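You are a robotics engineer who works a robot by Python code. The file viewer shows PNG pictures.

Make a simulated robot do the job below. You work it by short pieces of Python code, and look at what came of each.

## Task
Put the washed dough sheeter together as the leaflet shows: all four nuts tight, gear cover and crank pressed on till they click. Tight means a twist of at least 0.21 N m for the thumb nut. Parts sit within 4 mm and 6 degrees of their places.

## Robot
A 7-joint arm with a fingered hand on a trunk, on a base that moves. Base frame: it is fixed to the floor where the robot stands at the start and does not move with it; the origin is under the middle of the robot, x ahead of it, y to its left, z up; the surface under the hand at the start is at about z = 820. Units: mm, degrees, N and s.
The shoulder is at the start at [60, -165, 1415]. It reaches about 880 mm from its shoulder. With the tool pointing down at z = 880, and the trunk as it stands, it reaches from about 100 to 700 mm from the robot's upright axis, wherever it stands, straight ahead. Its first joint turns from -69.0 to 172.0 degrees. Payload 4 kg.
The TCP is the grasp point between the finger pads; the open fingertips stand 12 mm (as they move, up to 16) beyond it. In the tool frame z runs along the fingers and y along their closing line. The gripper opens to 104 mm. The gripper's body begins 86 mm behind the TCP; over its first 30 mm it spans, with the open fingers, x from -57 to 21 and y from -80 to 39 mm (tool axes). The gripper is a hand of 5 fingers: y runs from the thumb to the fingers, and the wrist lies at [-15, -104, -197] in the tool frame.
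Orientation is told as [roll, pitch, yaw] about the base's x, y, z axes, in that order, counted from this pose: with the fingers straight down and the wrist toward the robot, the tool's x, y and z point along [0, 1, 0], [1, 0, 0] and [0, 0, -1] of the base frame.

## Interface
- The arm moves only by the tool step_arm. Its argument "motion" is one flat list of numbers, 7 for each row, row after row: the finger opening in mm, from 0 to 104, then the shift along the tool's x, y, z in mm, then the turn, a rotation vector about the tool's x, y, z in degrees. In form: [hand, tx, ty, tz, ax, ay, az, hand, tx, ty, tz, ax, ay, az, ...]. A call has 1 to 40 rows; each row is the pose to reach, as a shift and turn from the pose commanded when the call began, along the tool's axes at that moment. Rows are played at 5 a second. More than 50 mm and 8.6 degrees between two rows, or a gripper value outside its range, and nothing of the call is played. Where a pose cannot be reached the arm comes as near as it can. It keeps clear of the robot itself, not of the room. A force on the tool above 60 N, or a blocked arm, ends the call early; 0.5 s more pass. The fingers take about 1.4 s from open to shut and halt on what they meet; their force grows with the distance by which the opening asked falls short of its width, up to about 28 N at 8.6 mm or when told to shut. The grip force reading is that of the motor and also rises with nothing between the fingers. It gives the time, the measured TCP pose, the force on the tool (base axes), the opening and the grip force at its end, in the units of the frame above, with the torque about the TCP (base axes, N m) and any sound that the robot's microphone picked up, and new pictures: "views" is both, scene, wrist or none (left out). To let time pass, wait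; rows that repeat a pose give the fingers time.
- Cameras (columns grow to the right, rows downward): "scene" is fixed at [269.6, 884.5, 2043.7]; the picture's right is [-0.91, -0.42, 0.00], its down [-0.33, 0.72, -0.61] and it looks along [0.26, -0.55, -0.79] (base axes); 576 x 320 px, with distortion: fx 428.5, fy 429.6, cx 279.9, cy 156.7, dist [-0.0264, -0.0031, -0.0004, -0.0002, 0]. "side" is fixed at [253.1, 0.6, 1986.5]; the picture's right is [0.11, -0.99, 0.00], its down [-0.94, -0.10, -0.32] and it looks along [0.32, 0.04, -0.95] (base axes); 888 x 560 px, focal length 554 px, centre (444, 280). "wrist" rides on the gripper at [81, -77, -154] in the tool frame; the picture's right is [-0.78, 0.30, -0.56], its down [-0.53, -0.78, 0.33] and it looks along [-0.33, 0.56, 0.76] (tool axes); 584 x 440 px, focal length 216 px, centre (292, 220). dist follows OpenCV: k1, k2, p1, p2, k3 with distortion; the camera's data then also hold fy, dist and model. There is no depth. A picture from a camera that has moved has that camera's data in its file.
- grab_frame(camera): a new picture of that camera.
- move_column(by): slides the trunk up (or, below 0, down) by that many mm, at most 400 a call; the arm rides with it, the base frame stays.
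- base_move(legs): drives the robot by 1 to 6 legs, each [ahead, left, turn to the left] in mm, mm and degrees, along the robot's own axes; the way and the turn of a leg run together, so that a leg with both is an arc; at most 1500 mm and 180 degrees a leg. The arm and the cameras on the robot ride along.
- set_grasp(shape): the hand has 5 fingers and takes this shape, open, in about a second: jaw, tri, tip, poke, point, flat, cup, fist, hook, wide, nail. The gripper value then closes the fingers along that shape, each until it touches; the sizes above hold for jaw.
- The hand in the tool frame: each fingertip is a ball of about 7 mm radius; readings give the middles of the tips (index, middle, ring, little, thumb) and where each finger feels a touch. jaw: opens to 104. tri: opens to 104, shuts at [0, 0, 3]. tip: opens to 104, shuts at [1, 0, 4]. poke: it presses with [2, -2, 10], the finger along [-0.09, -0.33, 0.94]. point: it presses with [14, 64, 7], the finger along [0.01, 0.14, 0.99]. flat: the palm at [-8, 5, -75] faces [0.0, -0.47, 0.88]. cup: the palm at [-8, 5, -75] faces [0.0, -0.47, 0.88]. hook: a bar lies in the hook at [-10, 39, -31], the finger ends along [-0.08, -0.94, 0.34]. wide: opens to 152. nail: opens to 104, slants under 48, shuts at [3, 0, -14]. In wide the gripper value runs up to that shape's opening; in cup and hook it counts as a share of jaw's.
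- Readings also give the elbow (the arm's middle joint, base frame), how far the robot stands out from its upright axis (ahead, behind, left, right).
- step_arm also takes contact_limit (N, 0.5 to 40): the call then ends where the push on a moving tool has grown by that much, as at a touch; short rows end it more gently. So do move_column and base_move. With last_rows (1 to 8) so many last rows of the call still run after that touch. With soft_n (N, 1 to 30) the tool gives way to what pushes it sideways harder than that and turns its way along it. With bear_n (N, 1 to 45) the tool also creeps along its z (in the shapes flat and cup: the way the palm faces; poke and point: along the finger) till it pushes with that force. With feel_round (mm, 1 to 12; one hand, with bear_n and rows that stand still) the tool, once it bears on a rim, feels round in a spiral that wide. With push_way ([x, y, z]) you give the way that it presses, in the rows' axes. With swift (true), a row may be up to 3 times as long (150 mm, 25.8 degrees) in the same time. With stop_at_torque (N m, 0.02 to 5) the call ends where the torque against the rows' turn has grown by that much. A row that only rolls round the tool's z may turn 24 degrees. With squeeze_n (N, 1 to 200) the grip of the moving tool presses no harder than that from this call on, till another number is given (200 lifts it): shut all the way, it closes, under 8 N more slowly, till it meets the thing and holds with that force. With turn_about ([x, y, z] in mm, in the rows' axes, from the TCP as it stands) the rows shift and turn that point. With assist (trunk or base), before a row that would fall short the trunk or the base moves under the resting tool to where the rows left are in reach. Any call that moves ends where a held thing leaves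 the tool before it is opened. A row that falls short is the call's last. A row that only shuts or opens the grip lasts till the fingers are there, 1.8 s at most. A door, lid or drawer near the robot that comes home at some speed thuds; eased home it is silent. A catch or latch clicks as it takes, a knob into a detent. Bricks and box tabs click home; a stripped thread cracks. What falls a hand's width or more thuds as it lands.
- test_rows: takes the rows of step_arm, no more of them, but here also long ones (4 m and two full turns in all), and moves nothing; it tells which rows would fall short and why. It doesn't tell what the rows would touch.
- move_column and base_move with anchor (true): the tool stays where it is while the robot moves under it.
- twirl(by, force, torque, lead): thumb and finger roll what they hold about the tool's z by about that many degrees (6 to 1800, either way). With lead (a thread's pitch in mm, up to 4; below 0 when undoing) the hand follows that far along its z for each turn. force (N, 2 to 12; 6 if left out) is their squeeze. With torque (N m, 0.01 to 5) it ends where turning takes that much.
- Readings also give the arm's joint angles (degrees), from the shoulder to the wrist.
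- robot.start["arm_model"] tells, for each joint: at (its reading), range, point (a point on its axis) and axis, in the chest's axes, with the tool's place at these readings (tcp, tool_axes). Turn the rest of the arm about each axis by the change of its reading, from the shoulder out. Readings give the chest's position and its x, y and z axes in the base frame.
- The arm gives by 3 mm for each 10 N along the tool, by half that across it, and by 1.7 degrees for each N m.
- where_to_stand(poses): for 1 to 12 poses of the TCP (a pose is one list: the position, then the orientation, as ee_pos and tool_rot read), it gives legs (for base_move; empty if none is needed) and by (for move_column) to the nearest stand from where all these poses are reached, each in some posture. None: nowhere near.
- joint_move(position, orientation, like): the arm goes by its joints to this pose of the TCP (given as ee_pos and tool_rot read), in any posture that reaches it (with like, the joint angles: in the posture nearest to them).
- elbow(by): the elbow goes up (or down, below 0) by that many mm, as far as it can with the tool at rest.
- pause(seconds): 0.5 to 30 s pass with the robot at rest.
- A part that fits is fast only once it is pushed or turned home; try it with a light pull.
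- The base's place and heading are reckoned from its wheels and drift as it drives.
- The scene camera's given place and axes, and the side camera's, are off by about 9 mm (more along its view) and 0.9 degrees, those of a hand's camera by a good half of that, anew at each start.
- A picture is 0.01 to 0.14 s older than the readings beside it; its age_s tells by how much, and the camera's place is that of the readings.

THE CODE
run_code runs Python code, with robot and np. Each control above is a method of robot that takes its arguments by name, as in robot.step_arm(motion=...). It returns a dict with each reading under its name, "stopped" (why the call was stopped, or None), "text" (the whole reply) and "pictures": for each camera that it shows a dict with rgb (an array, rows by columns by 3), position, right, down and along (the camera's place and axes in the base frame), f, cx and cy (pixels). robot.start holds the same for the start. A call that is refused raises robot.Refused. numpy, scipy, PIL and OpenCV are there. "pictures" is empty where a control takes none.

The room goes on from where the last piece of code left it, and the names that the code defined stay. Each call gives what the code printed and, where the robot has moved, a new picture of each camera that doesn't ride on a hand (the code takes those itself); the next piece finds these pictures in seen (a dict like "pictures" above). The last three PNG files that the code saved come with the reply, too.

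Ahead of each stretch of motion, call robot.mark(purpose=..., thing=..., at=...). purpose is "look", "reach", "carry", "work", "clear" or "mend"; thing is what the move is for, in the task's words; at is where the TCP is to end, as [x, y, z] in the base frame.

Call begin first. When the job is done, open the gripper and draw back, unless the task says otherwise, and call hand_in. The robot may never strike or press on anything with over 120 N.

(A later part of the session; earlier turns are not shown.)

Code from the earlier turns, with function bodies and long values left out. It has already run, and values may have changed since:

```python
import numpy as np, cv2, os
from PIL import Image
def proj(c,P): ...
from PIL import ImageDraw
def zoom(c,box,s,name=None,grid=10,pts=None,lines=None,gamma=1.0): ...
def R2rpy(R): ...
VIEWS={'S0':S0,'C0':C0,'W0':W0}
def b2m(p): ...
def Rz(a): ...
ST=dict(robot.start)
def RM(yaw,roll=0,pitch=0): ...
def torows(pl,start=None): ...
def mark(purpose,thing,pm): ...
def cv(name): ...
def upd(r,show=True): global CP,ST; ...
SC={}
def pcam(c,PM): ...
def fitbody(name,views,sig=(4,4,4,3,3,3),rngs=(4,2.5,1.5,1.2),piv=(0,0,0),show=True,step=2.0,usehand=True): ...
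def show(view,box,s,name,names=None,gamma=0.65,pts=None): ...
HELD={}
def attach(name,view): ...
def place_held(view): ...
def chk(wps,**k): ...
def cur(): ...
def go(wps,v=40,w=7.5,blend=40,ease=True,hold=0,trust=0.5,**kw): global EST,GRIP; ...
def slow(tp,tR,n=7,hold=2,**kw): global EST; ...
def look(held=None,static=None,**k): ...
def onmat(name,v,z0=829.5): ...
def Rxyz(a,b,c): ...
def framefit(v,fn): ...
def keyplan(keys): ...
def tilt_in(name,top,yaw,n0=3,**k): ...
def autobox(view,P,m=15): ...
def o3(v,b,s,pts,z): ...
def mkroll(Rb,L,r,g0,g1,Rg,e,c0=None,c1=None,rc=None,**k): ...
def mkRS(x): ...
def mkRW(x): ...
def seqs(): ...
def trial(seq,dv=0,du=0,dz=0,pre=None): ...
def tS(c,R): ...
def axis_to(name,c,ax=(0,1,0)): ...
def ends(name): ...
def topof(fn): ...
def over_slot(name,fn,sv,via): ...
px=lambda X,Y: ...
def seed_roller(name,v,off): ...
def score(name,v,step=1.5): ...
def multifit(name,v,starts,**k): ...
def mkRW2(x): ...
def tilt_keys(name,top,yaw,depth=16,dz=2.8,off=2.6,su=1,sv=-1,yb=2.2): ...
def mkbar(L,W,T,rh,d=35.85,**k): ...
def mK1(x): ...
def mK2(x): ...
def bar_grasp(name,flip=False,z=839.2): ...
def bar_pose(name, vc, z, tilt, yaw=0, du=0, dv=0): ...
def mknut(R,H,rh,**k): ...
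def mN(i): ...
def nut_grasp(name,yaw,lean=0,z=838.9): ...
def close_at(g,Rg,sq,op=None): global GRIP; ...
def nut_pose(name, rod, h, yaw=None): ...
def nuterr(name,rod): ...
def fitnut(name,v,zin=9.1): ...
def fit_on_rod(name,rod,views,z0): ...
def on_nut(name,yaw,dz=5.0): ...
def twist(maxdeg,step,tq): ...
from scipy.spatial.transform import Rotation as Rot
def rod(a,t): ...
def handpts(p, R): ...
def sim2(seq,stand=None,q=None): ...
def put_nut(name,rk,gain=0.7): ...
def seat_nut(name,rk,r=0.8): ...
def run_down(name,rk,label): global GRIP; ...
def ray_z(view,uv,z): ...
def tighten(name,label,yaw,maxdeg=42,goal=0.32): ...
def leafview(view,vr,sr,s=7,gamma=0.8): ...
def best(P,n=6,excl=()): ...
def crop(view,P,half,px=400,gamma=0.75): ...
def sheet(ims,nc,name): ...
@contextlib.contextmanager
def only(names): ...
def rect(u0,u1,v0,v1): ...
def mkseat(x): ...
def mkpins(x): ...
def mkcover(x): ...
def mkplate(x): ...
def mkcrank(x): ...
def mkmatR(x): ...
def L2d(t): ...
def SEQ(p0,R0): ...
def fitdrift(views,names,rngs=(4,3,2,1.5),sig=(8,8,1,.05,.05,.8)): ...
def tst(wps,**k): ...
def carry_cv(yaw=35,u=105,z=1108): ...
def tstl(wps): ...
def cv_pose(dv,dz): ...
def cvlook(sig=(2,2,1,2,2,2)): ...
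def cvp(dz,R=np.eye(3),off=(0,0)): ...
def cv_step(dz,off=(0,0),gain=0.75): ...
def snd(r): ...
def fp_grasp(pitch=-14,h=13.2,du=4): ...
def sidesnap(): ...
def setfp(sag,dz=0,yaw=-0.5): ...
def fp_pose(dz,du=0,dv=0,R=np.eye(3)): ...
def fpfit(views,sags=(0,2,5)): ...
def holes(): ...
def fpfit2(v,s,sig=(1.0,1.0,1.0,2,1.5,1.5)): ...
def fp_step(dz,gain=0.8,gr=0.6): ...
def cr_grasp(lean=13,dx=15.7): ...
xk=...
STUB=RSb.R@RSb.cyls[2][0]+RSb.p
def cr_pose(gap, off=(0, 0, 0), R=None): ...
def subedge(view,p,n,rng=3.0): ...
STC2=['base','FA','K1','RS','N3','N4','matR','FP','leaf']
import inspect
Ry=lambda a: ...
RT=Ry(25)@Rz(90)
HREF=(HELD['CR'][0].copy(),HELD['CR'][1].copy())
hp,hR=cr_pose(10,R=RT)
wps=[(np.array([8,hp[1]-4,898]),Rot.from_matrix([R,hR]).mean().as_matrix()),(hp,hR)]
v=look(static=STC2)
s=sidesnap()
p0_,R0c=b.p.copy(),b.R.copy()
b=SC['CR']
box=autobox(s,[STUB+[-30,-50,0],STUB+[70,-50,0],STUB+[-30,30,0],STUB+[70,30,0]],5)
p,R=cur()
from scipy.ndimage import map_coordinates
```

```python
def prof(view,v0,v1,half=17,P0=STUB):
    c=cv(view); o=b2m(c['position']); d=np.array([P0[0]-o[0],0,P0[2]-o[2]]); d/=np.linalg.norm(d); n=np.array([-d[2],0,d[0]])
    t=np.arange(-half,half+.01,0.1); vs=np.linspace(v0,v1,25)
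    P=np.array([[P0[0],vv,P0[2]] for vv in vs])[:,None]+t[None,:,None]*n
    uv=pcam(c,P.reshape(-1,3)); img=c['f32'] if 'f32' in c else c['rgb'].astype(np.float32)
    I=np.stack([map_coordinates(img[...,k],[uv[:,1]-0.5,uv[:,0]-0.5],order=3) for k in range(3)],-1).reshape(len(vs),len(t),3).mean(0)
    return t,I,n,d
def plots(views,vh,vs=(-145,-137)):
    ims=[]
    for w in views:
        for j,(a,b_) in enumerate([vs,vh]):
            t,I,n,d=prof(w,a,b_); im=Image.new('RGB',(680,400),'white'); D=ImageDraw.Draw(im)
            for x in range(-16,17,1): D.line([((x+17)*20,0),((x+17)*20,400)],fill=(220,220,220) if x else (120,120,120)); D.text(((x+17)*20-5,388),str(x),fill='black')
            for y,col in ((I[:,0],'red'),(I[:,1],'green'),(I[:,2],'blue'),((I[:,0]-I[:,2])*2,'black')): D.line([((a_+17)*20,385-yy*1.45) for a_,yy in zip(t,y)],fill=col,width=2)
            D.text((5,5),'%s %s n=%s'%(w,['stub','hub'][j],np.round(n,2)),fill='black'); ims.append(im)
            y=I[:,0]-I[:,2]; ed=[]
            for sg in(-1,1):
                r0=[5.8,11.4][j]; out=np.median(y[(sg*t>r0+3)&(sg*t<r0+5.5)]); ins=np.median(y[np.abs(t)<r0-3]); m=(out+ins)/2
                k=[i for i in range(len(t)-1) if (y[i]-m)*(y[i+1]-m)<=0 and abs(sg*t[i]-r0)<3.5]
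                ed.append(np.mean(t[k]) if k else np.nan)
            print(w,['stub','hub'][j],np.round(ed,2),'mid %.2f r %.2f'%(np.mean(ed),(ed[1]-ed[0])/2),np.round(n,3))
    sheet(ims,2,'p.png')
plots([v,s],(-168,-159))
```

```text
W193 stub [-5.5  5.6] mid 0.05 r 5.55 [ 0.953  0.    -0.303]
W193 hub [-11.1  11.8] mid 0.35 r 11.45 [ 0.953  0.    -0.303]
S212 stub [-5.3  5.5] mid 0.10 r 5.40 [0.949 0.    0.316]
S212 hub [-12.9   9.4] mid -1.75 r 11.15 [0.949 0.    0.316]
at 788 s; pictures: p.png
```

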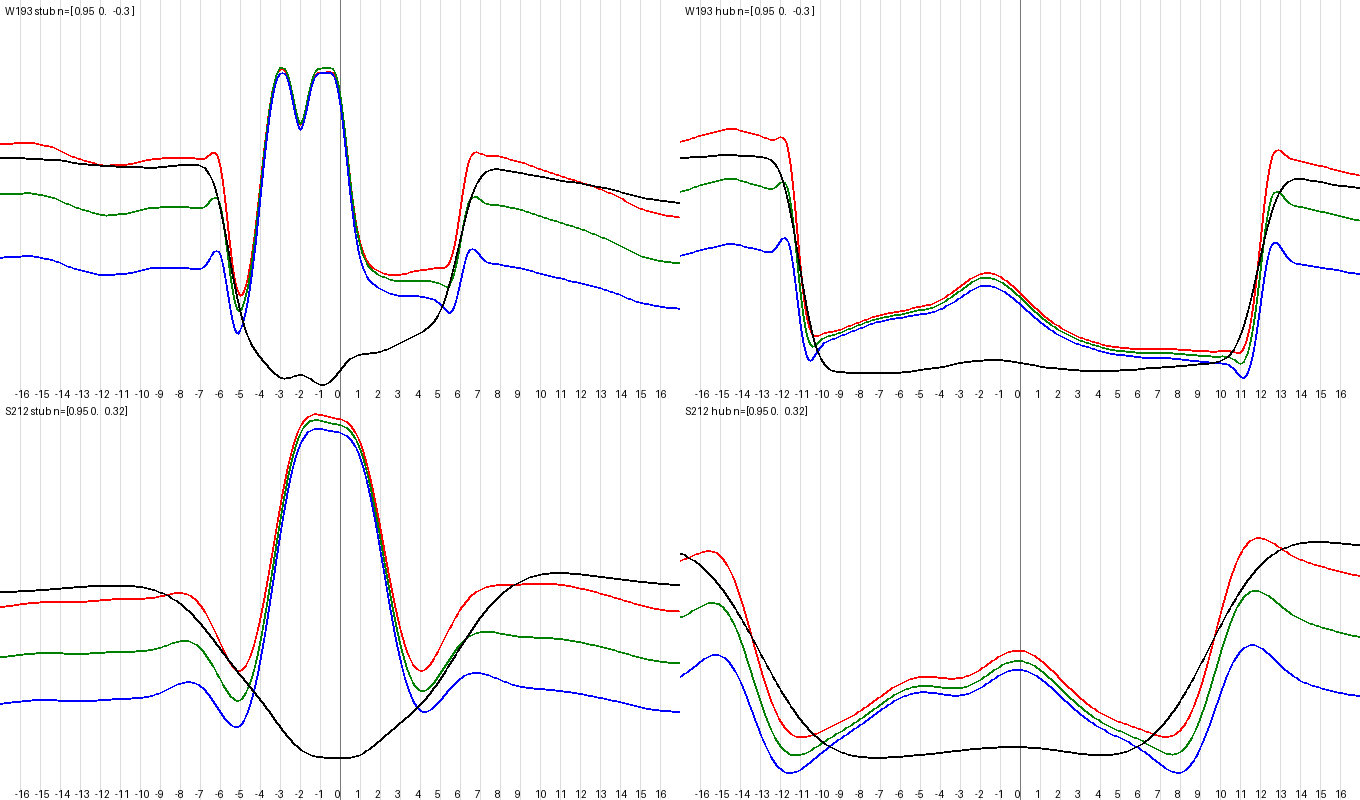

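```python
SC['CR'].p=SC['CR'].p+[0,0,0.3]; attach('CR',v)
RT=Ry(24)@Rz(90)
tp,tR=cr_pose(3.5,R=RT); print(np.round(tp,1),np.round(R2rpy(tR),1))
r=slow(tp,tR,n=5,hold=2)
v=look(static=STC2); s=sidesnap()
print(ST['fingertips'],ST.get('touch'))
def crfit():
    fitbody('CR',[v,s],sig=(2,2,2,2,2,2),rngs=(2.5,2,1.5,1.2),step=1.2); attach('CR',v)
    b=SC['CR']; print('socket-stub',np.round(b.p+b.R@[xk[4],0,0]-STUB,2),'axis',np.round(b.R[:,0],3))
    show(v,np.array([150,220,330,400]),5.5,'w.png',names=['CR','RS'])
    box=autobox(s,[STUB+[-30,-50,0],STUB+[70,-50,0],STUB+[-30,30,0],STUB+[70,30,0]],5)
    show(s,box,11,'s.png',names=['CR','RS'])
crfit(); plots([v,s],(-164,-155))
```

```text
[  66.3 -196.2  893.9] [ 1.2 23.6  0.4]
t 789.8 stop None | M [  66.8 -195.7  893.3] [ 1.2 23.6  0.2] F [-0.1  0.3 -1.3] T [-0.02 -0.03 -0.02] gap 17.4 gf 18.1 q [ 50  49 -76 101  48 -73  72] elb [ -88 -496 1193] {'mean force': [0.1, 0.35, -0.86], 'touch': [[8.8, 10.8, 6.2], [-9.5, 10.1, 3.9], None, None, [0.8, -12.2, 3.0]]}
W194 cam [-1.13  4.   -2.43 -0.04 -0.04  0.16] n 428 med 0.34
  vis TCP [  65.7 -195.7  893.6] [1.2, 23.68, 0.3] vis-read [-2.1 -0.3  0.9]
[[8.8, 14.4, 3.9], [-9.6, 14.6, 2.7], [-24.9, -5.0, -65.9], [-36.2, -4.5, -71.3], [0.8, -16.3, 1.8]] [[8.8, 10.8, 6.2], [-9.5, 10.1, 3.9], None, None, [0.8, -12.2, 3.0]]
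CR p [   0.86 -172.13  916.19] rpy [24.08 -1.13 90.04] n 834 med 0.23 sd [0.17 0.13 0.47 0.46 0.49 0.19]
socket-stub [-0.39 -3.2   0.78] axis [-0.001  1.     0.02 ]
W194 stub [-5.4  5.6] mid 0.10 r 5.50 [ 0.954  0.    -0.299]
W194 hub [-12.2  11.1] mid -0.55 r 11.65 [ 0.954  0.    -0.299]
S213 stub [-5.2  5.4] mid 0.10 r 5.30 [0.949 0.    0.316]
S213 hub [-11.7  11. ] mid -0.35 r 11.35 [0.949 0.    0.316]
at 790 s; pictures: scene, side, w.png, s.png, p.png
```

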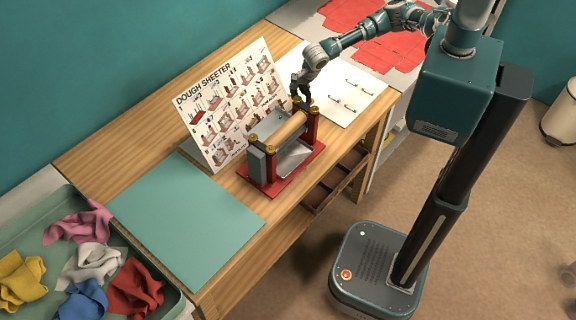

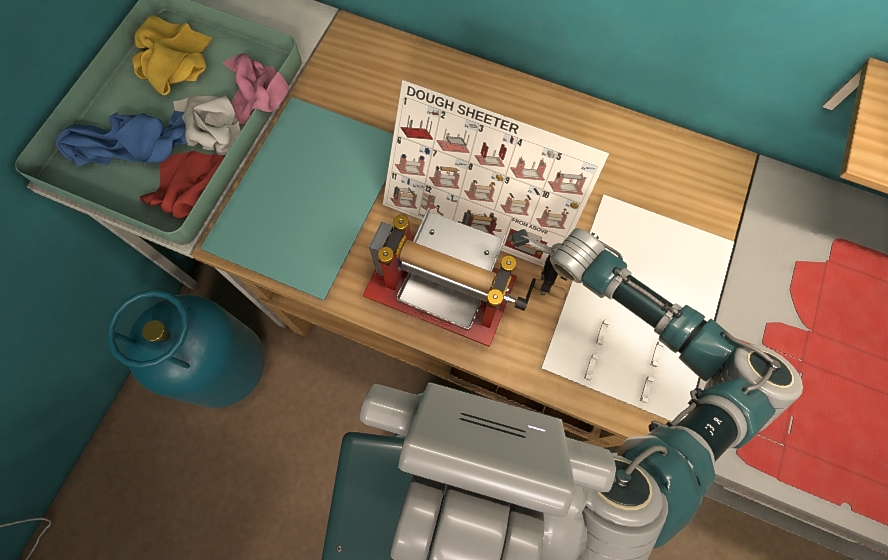

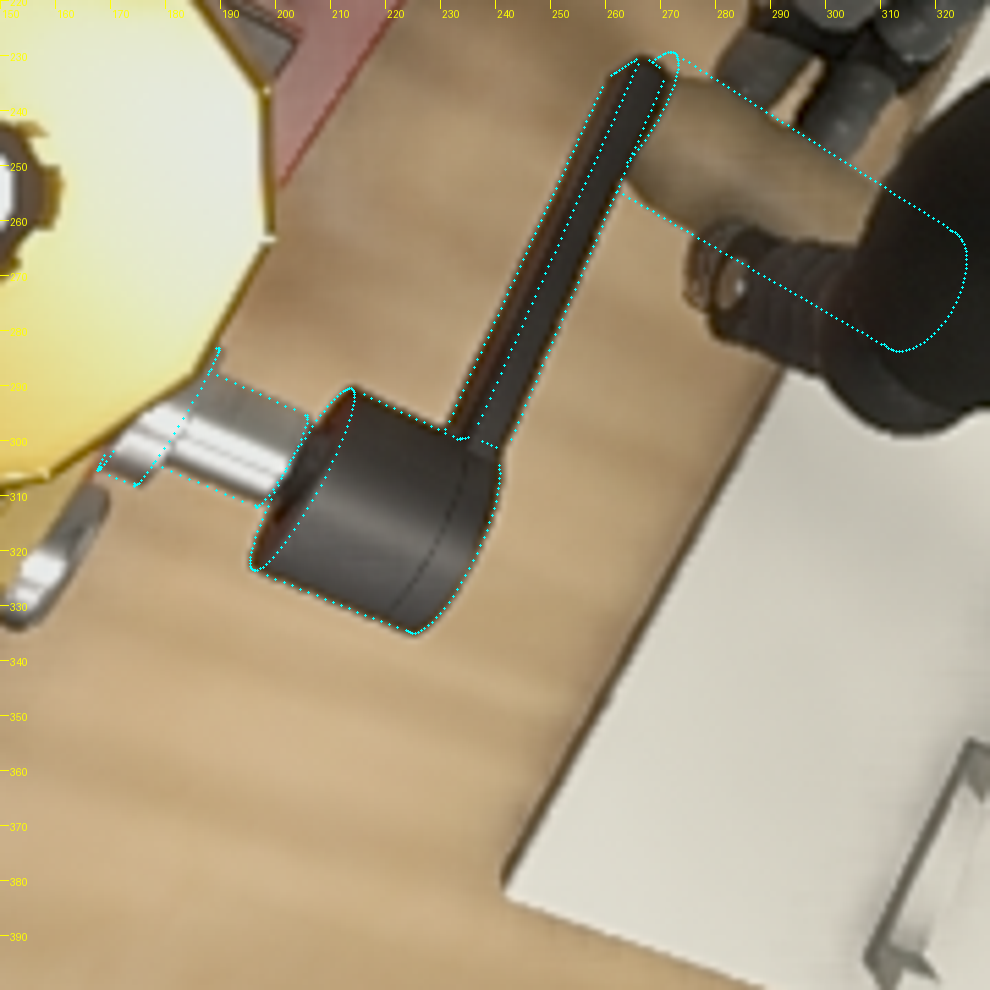

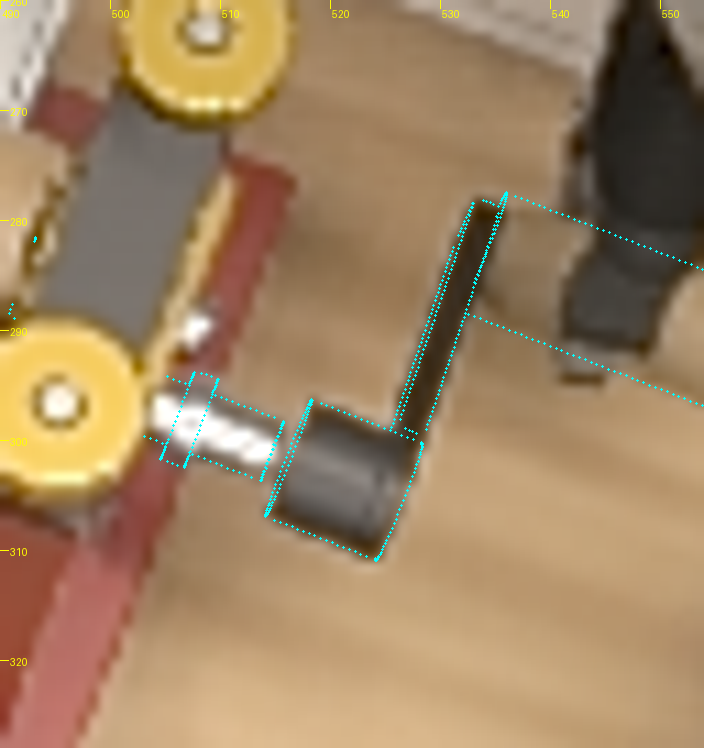

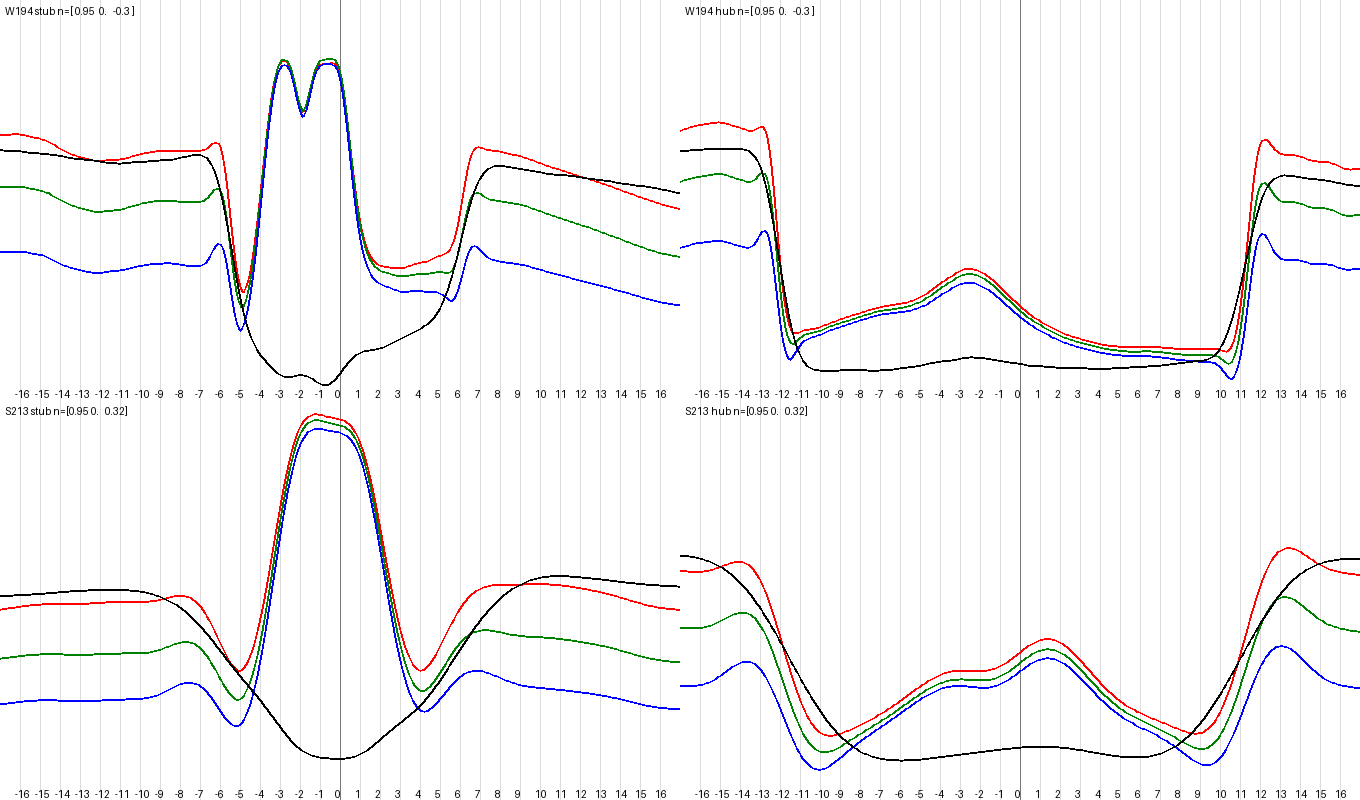

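```python
p,R=cur(); c0=p+[0.45,0.8,-0.4]; P_START=c0.copy()
R1=Rot.from_euler('x',-0.4,degrees=True).as_matrix()@R
sock=SC['CR'].p+SC['CR'].R@[xk[4],0,0]
c0=c0+(R1@R.T-np.eye(3))@(p-sock)
mark('work','crank',c0+[0,17,0])
pl=[((p+c0)/2,R1,0),(c0,R1,0)]+[(c0+[0,d,0],R1,0) for d in np.arange(1.3,18.3,1.3)]
r=upd(robot.step_arm(motion=torows(pl),contact_limit=5)); print(snd(r))
v=look(static=STC2); s=sidesnap()
print(ST['fingertips'],ST.get('touch'))
crfit()
```

```text
t 793.4 stop None | M [  66.5 -178.4  894.9] [ 0.4 23.6 -0.3] F [ 0.7 -1.9 -2.4] T [ 0.01 -0.07  0.05] gap 17.4 gf 17.2 q [ 50  46 -77 100  47 -75  73] elb [ -81 -478 1186] {'touch': [[8.6, 11.2, 6.2], [-8.6, 11.2, 3.7], None, None, [0.2, -12.9, 3.4]]}
None
W195 cam [-1.81  3.01 -0.64 -0.05 -0.1   0.23] n 434 med 0.36
  vis TCP [  66.5 -178.   894.1] [0.34, 23.66, -0.07] vis-read [-1.5  0.2  0. ]
[[8.8, 14.4, 3.9], [-9.6, 14.6, 2.7], [-24.9, -5.0, -65.9], [-36.2, -4.5, -71.3], [0.7, -17.6, 1.8]] [[8.6, 11.2, 6.2], [-8.6, 11.2, 3.7], None, None, [0.2, -12.9, 3.4]]
CR p [   0.65 -156.94  915.31] rpy [23.14 -0.98 91.77] n 652 med 0.19 sd [0.26 0.18 0.51 0.58 0.57 0.24]
socket-stub [-1.25 11.97 -0.15] axis [-0.031  0.999  0.017]
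at 793 s; pictures: scene, side, w.png, s.png
```

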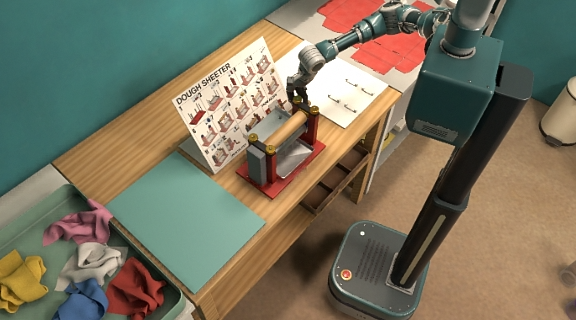

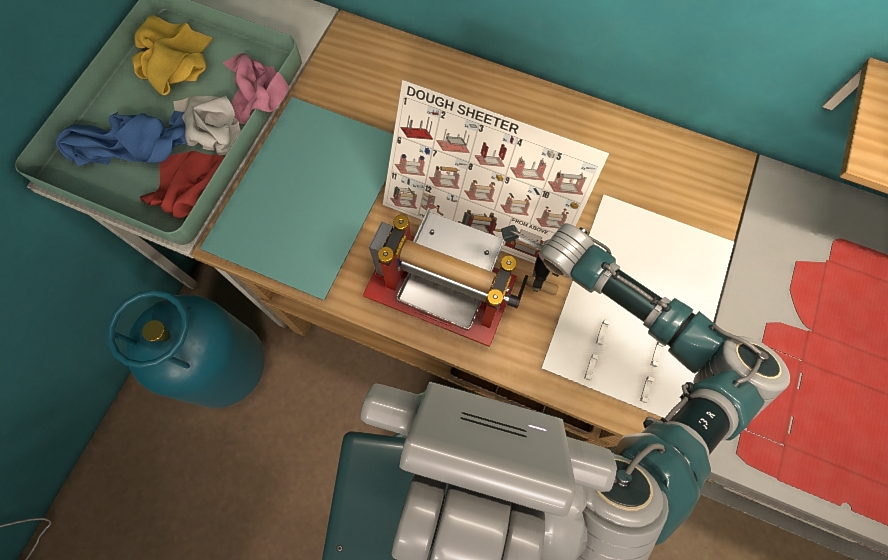

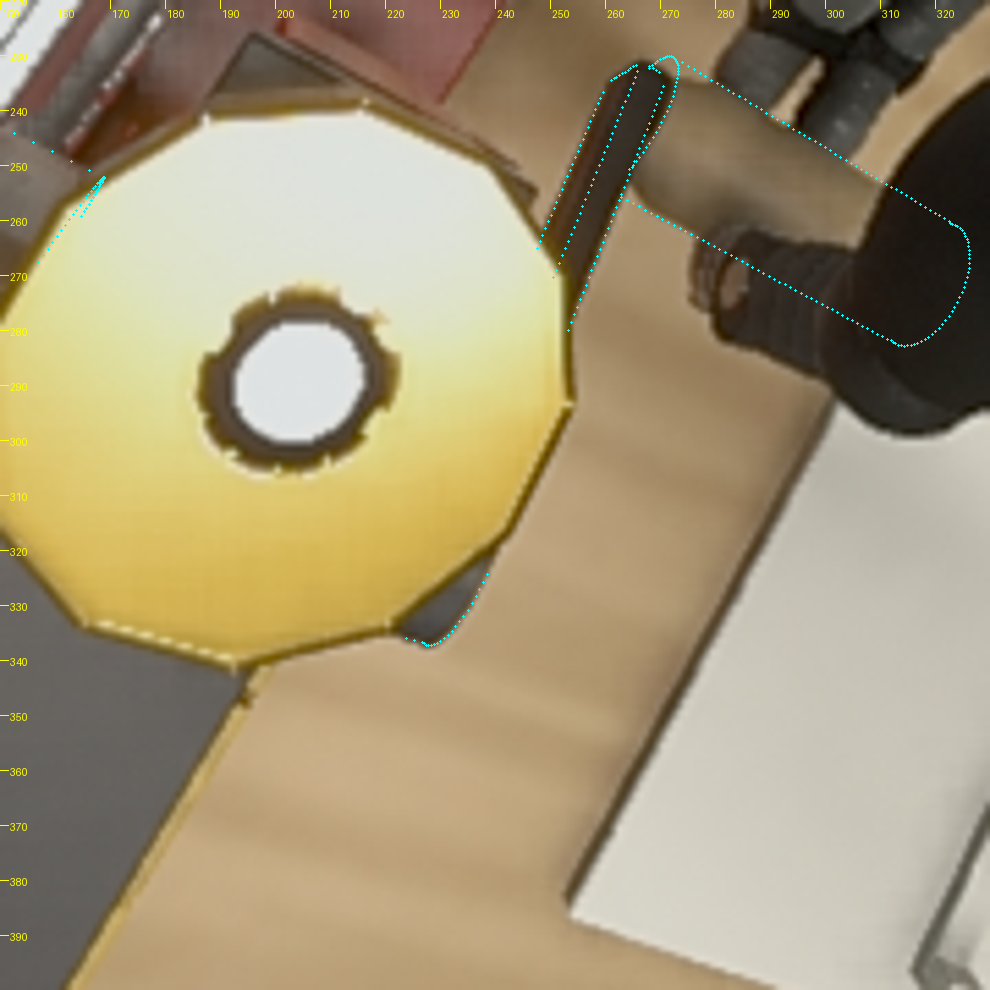

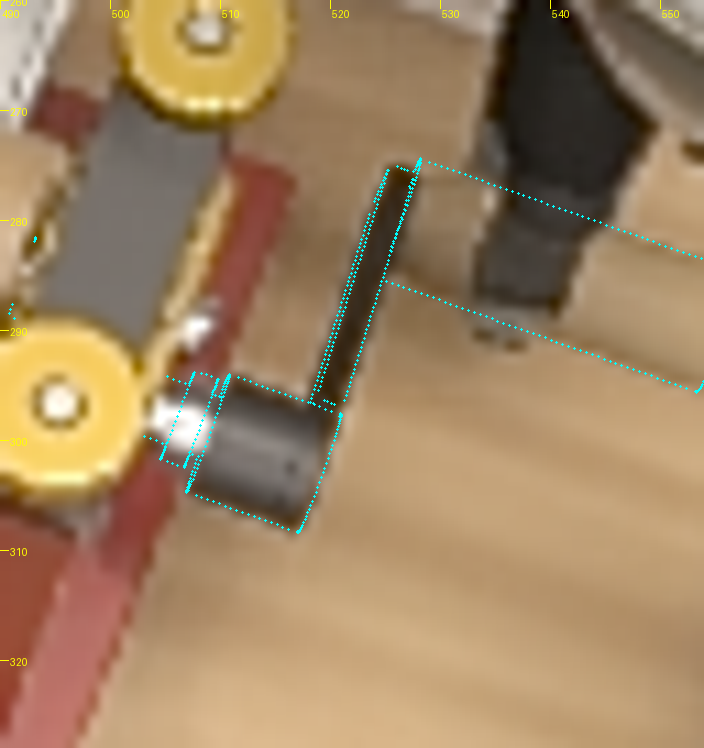

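```python
p,R=cur(); P12=(p.copy(),R.copy())
nz=SC['CR'].R[:,2]; print(nz)
def pushplan(dv,dy,n,off=(0,0,0)):
    p,R=cur()
    return [(p+(np.array([0,dv,0.])+off)*t,Rot.from_rotvec(np.radians(dy*t)*nz).as_matrix()@R,0) for t in np.arange(1,n+1)/n]
pl=pushplan(3.0,-7,9,off=(0,0,-0.5)); pl+=[pl[-1]]*2
r=upd(robot.step_arm(motion=torows(pl),contact_limit=11,squeeze_n=24)); print(snd(r))
v=look(static=STC2); s=sidesnap()
print(ST['fingertips'],ST.get('touch'))
SC['CR'].p=np.array([1.0,-156,915.6]); SC['CR'].R=Ry(23)@Rz(91)
crfit()
```

```text
[ 0.39320099 -0.00357907  0.91944558]
t 795.7 stop None | M [  66.7 -174.7  893.2] [-2.2 23.6 -7.6] F [ 2.3 -2.8 -1.3] T [ 0.08 -0.03  0.17] gap 16.1 gf 23.9 q [ 51  44 -78  99  46 -79  80] elb [ -74 -470 1181] {'mean force': [-0.32, -3.73, -0.58], 'touch': [[7.4, 8.7, 5.6], [-10.4, 11.5, 4.0], None, None, [-1.5, -11.7, 2.9]], 'heard': 'snap'}
snap
W196 cam [ 0.88  3.92 -1.33 -0.16  0.06  0.02] n 440 med 0.33
  vis TCP [  66.  -175.5  893.2] [-1.99, 23.59, -7.45] vis-read [-2.3 -0.8  0.3]
[[7.9, 14.1, 4.0], [-10.2, 16.4, 2.7], [-24.9, -5.0, -65.9], [-36.2, -4.5, -71.3], [-2.4, -17.1, 2.4]] [[7.4, 8.7, 5.6], [-10.4, 11.5, 4.0], None, None, [-1.5, -11.7, 2.9]]
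CR p [   0.46 -154.01  915.05] rpy [23.4  -0.96 90.2 ] n 625 med 0.18 sd [0.28 0.2  0.68 0.58 0.6  0.27]
socket-stub [-0.84 14.91 -0.42] axis [-0.003  1.     0.017]
at 796 s; pictures: scene, side, w.png, s.png
```

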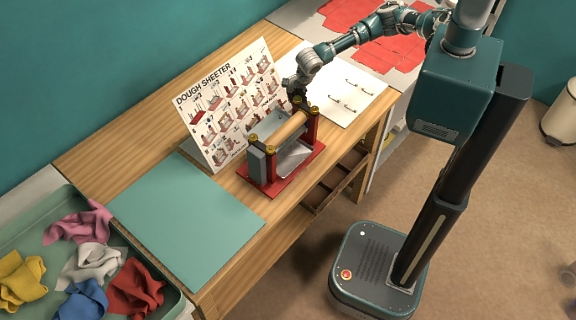

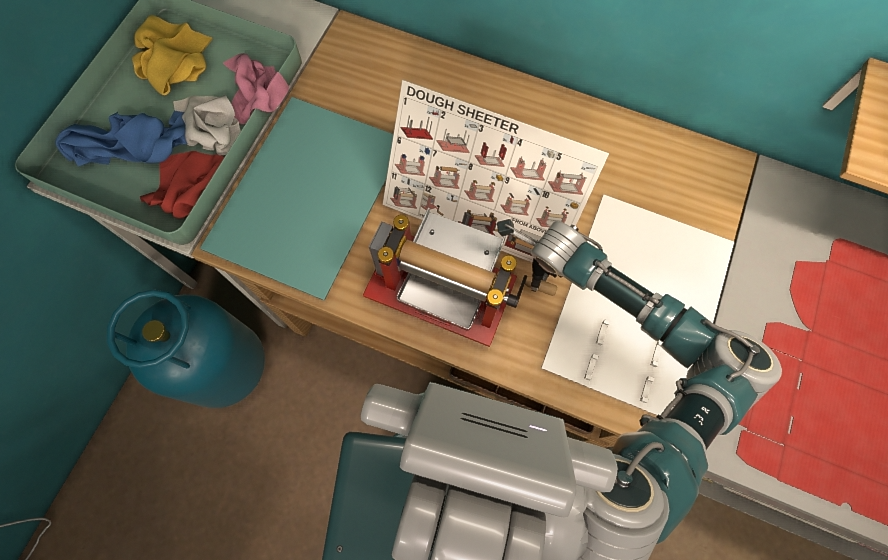

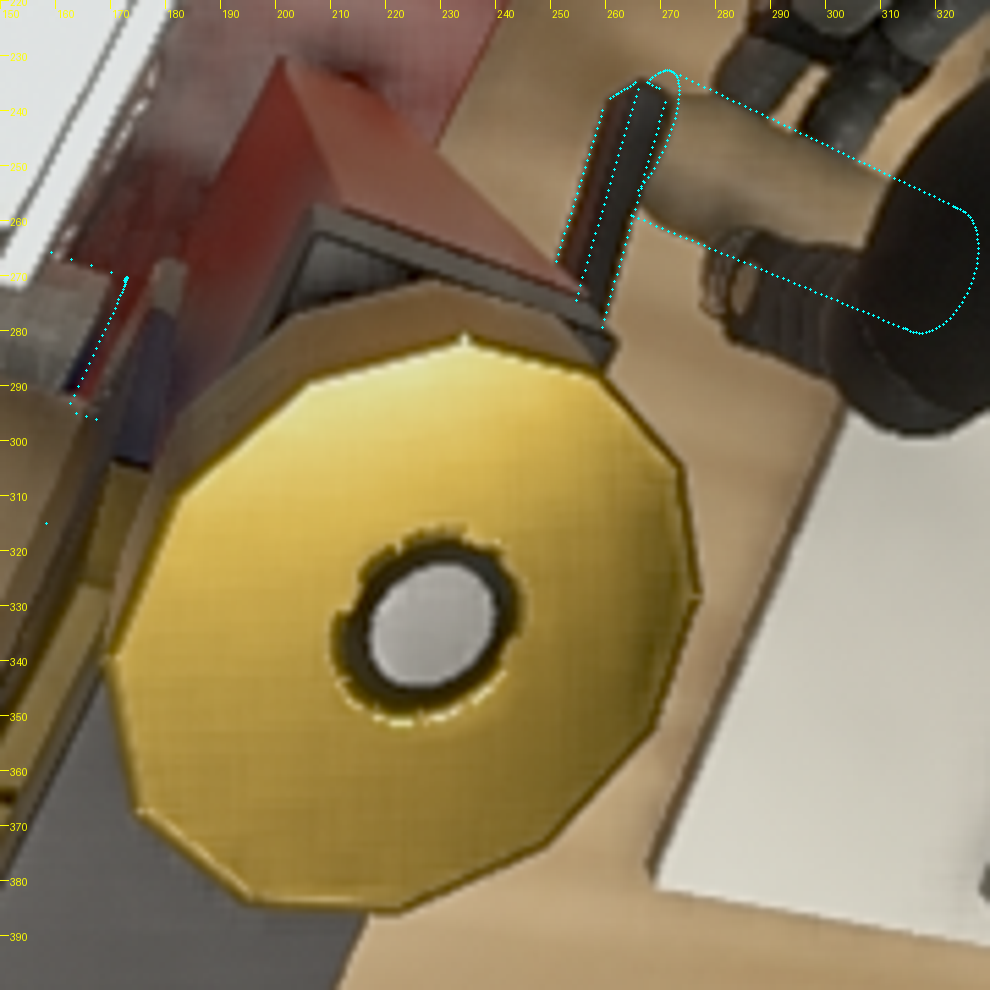

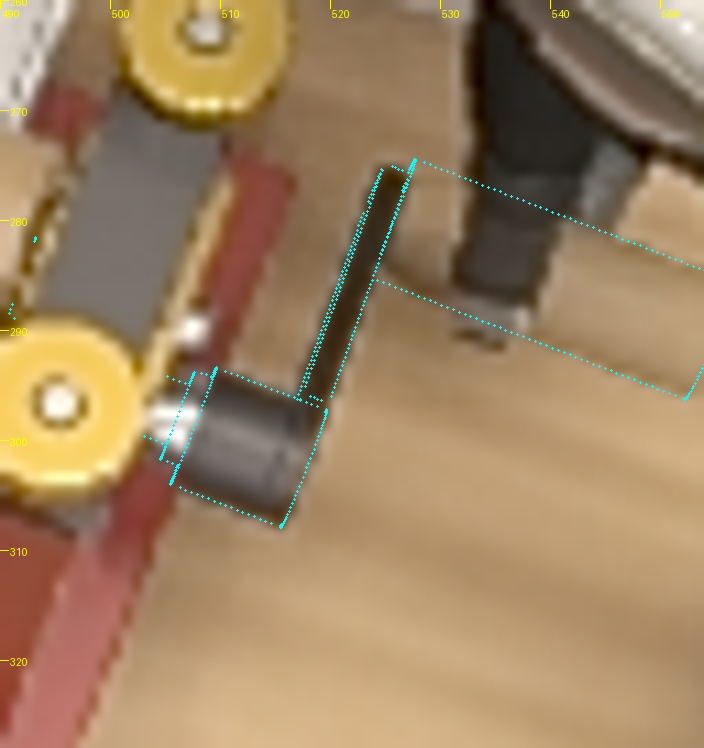

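```python
p,R=cur(); mark('work','crank',p+[0,-6.5,0])
pl=pushplan(-6.5,6.5,9); pl+=[pl[-1]]*2
r=upd(robot.step_arm(motion=torows(pl),contact_limit=9)); print(snd(r))
v=look(static=STC2); s=sidesnap()
print(ST['fingertips'],ST.get('touch'))
SC['CR'].p=np.array([0.8,-155.5,915.6]); SC['CR'].R=Ry(23.4)@Rz(90)
crfit()
```

```text
t 798.3 stop None | M [  66.3 -179.3  894.6] [ 0.7 23.8 -0.5] F [-1.5  2.9 -0.9] T [ 0.07 -0.02  0.13] gap 16.0 gf 24.0 q [ 51  46 -77 100  48 -74  73] elb [ -83 -480 1189] {'mean force': [-0.76, 2.83, -0.57], 'touch': [[8.1, 9.9, 5.3], [-10.0, 10.2, 4.2], None, None, [1.0, -13.7, 4.0]]}
None
W197 cam [-1.37  5.08 -0.93 -0.07 -0.04  0.15] n 406 med 0.34
  vis TCP [  65.8 -178.9  894.5] [0.72, 23.71, -0.34] vis-read [-2.5 -0.1  0.2]
[[7.9, 14.1, 4.0], [-8.8, 14.6, 3.3], [-24.9, -5.0, -65.9], [-36.2, -4.5, -71.3], [0.5, -16.7, 2.9]] [[8.1, 9.9, 5.3], [-10.0, 10.2, 4.2], None, None, [1.0, -13.7, 4.0]]
CR p [  -0.5  -155.18  915.59] rpy [22.64 -0.99 90.28] n 659 med 0.18 sd [0.23 0.17 0.48 0.56 0.57 0.23]
socket-stub [-1.83 13.74  0.13] axis [-0.005  1.     0.017]
at 798 s; pictures: scene, side, w.png, s.png
```

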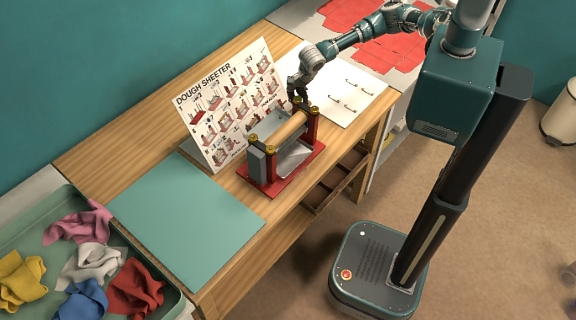

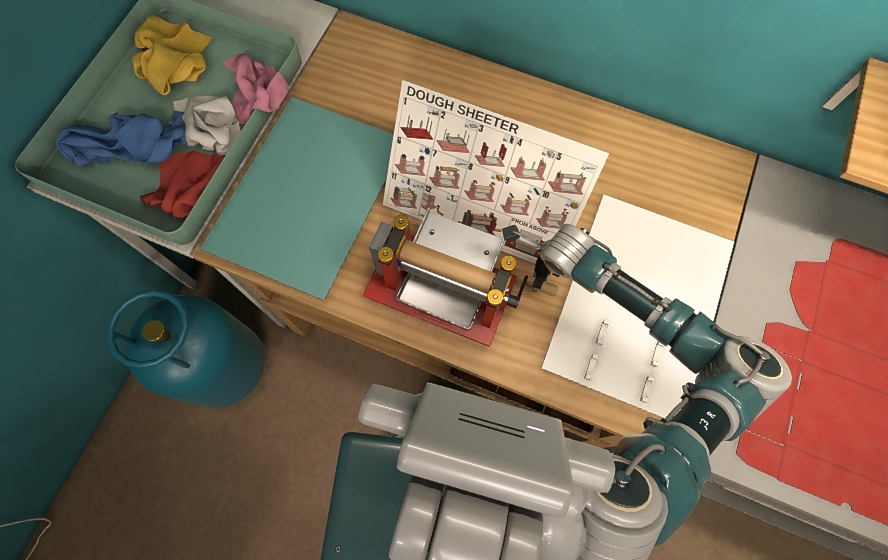

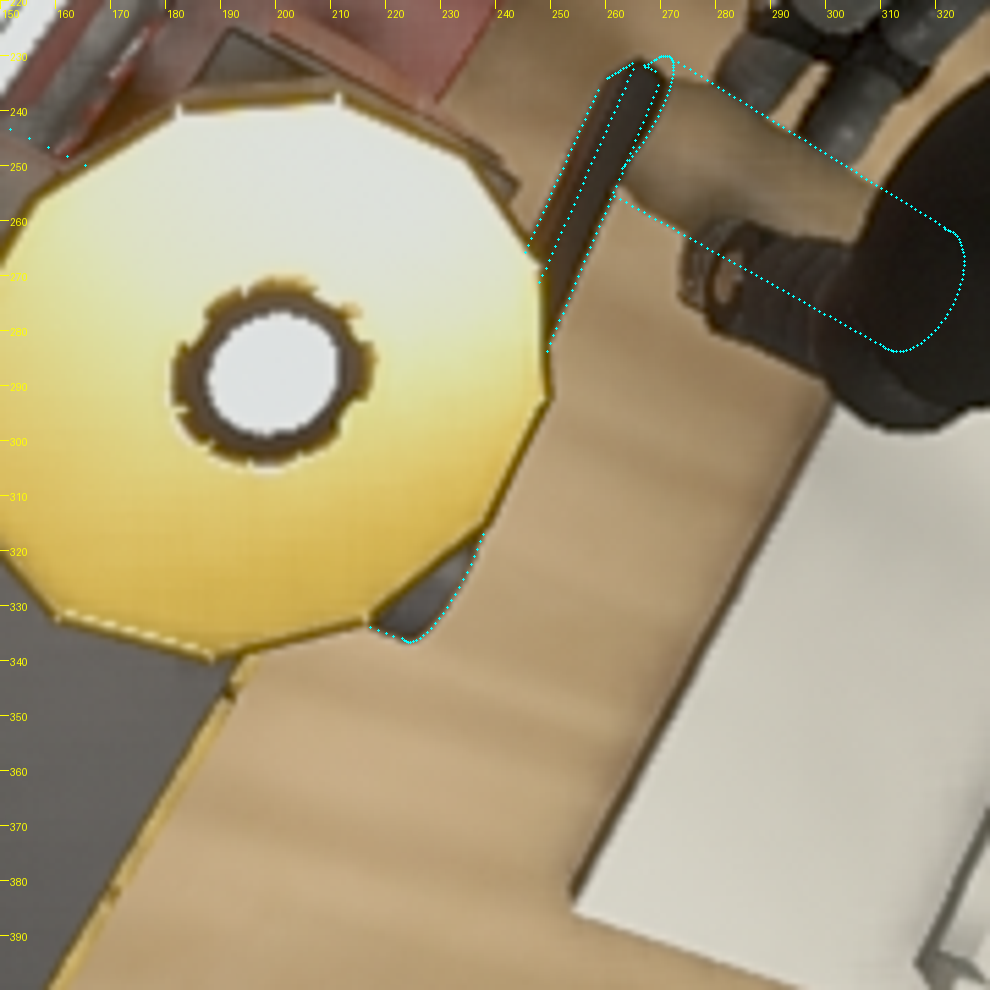

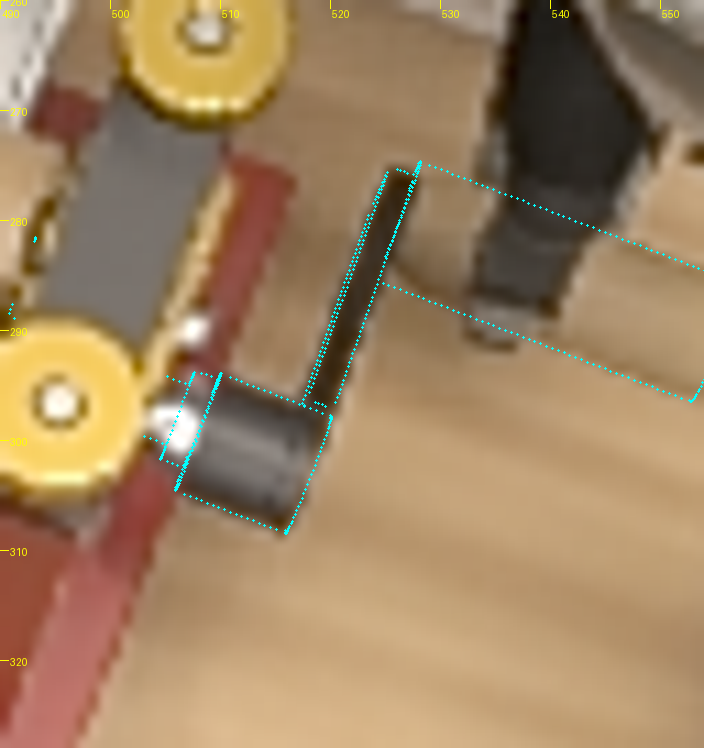

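```python
p,R=cur(); back=p+R@[0,0,-45]+[0,-22,0]
mark('clear','crank',back)
pl=[(p+[0.3,1.0,0],R,0),(p+[0.4,1.8,0],R,46),(p+[0.4,1.8,0],R,46),(p+[0.4,1.8,0],R,46)]
r=upd(robot.step_arm(motion=torows(pl))); GRIP=46; HELD.clear(); print(snd(r))
p,R=cur()
r=go([(p+R@[0,0,-22]+[0,-4,0],R,48),(back,R,50)],v=20,blend=10); print(snd(r))
v=look(static=STC2); s=sidesnap()
Image.fromarray(VIEWS[v]['rgb']).resize((1168,880),Image.BICUBIC).save('w.png')
box=autobox(s,[STUB+[-70,-90,-60],STUB+[90,-90,0],STUB+[-70,40,0],STUB+[90,40,0]],5)
zoom(cv(s),box,8,'s.png',gamma=0.8)
```

```text
t 800.4 stop None | M [  65.5 -178.7  893.3] [ 0.5 23.8 -0.8] F [ 1.  -0.6 -0.7] T [-0.01  0.02  0.  ] gap 44.8 gf 0.0 q [ 51  46 -77 100  48 -74  73] elb [ -78 -478 1187] {'mean force': [-0.05, -0.04, 0.06]}
None
t 801.8 stop None | M [  85.1 -200.4  934.6] [ 0.7 23.8 -0.8] F [-0.3  0.4  0.7] T [0.04 0.02 0.03] gap 47.3 gf 0.1 q [ 54  50 -74 102  52 -77  69] elb [ -78 -494 1208] {}
None
W198 cam [-0.72  3.96 -1.83 -0.11 -0.12  0.13] n 543 med 0.36
  vis TCP [  84.8 -200.1  935.6] [0.57, 23.7, -0.64] vis-read [-2.6  0.   1.1]
at 802 s; pictures: scene, side, w.png, s.png
```

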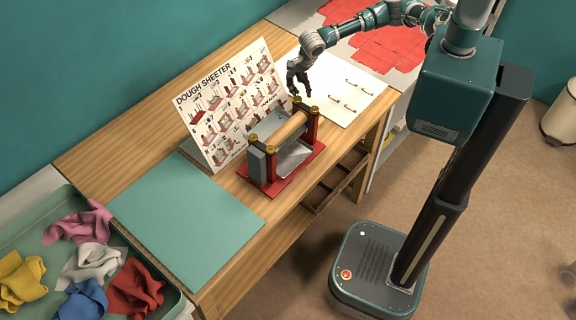

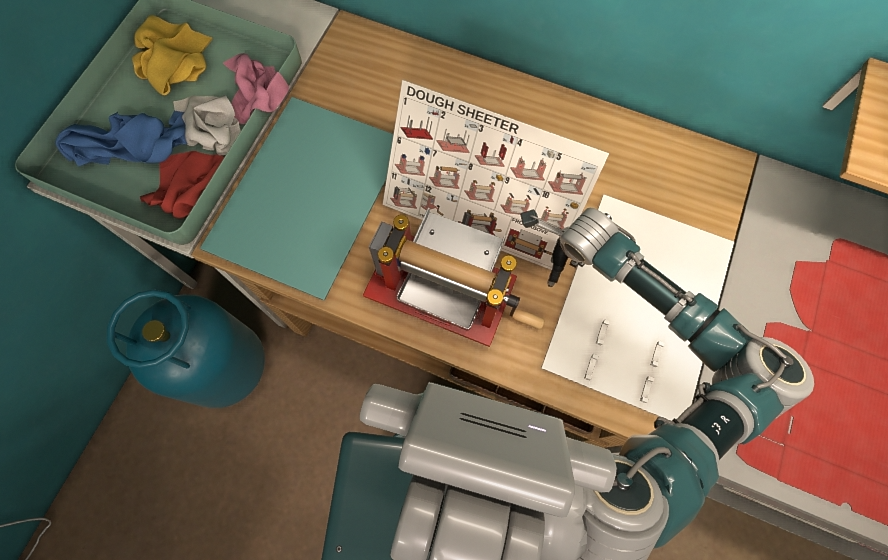

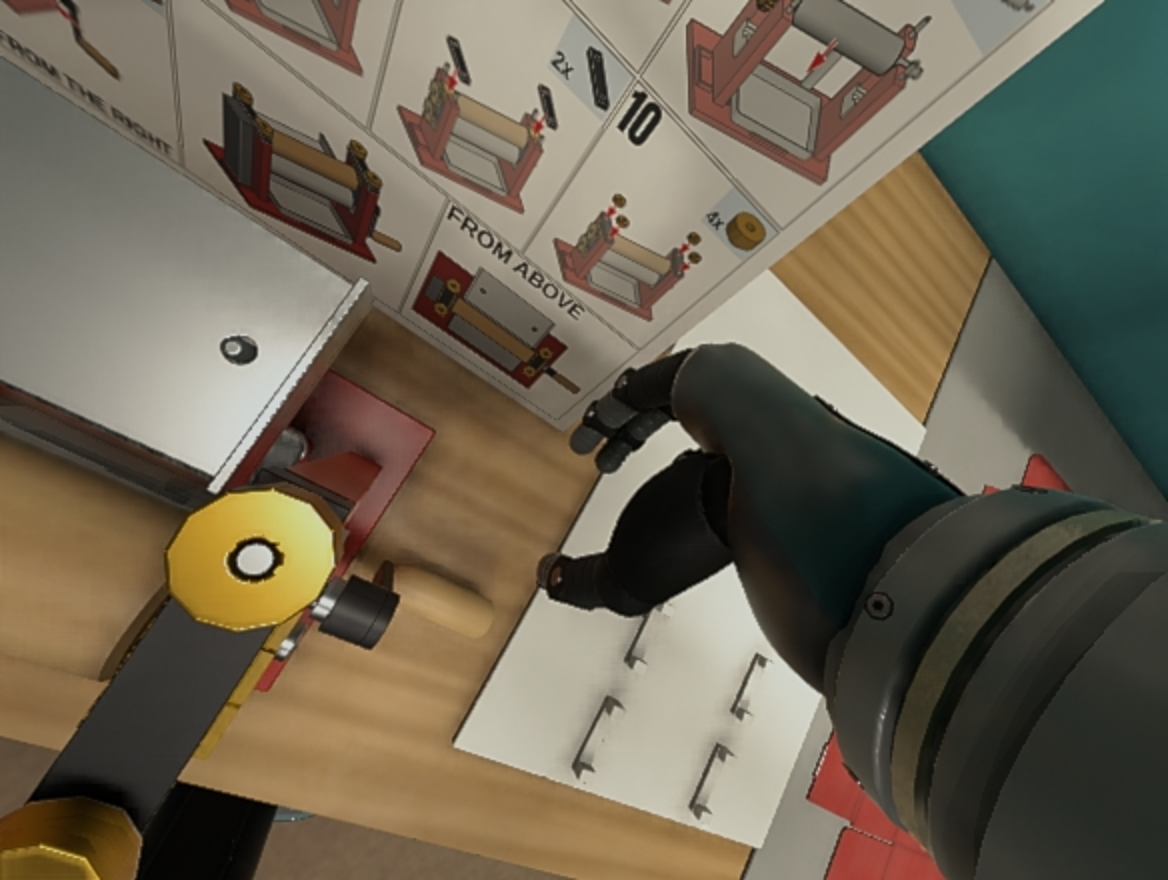

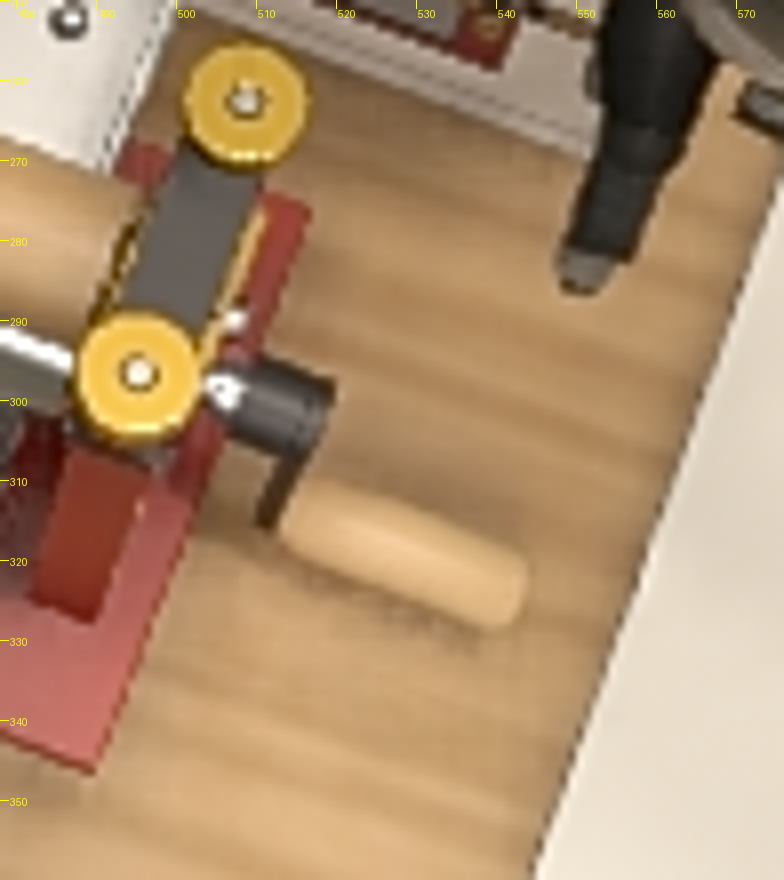

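```python
p,R=cur(); tg=np.array([20,-300,1040.])
wps=[(p+[-5,-35,45],R,70),(tg,RM(0,0,10),104)]
chk(wps,v=35); sim2([('back',wps)])
mark('clear','crank',tg)
r=go(wps,v=35,w=6,blend=25); print(snd(r))
v=look(static=STC2); s=sidesnap()
Image.fromarray(VIEWS[v]['rgb']).resize((1168,880),Image.BICUBIC).save('w.png')
box=autobox(s,[STUB+[-70,-90,-60],STUB+[90,-90,0],STUB+[-70,40,0],STUB+[90,40,0]],5)
zoom(cv(s),box,8,'s.png',gamma=0.8)
```

```text
rows 7 err 0 clear 110 lim 10 [ 52  79 -70 134  47 -75  76] | every row is in reach
 back   err    0 clear  113 lim  10 leaf arm 127 hand  71 cam 171 [ 52  79 -70 134  47 -75  76] [-171 -607 1300]
t 803.7 stop None | M [  18.1 -303.1 1040. ] [ 0.  10.1 -0.2] F [ 1.  -0.5 -0.4] T [ 0.02 -0.01  0.  ] gap 95.6 gf 0.0 q [ 54  78 -70 134  47 -76  76] elb [-171 -608 1300] {}
None
W199 cam [-1.52  1.88 -2.53  0.02 -0.17  0.11] n 508 med 0.3
  vis TCP [  18.7 -302.  1039.5] [-0.17, 10.06, -0.13] vis-read [-1.9  1.1  0.3]
at 805 s; pictures: scene, side, w.png, s.png
```

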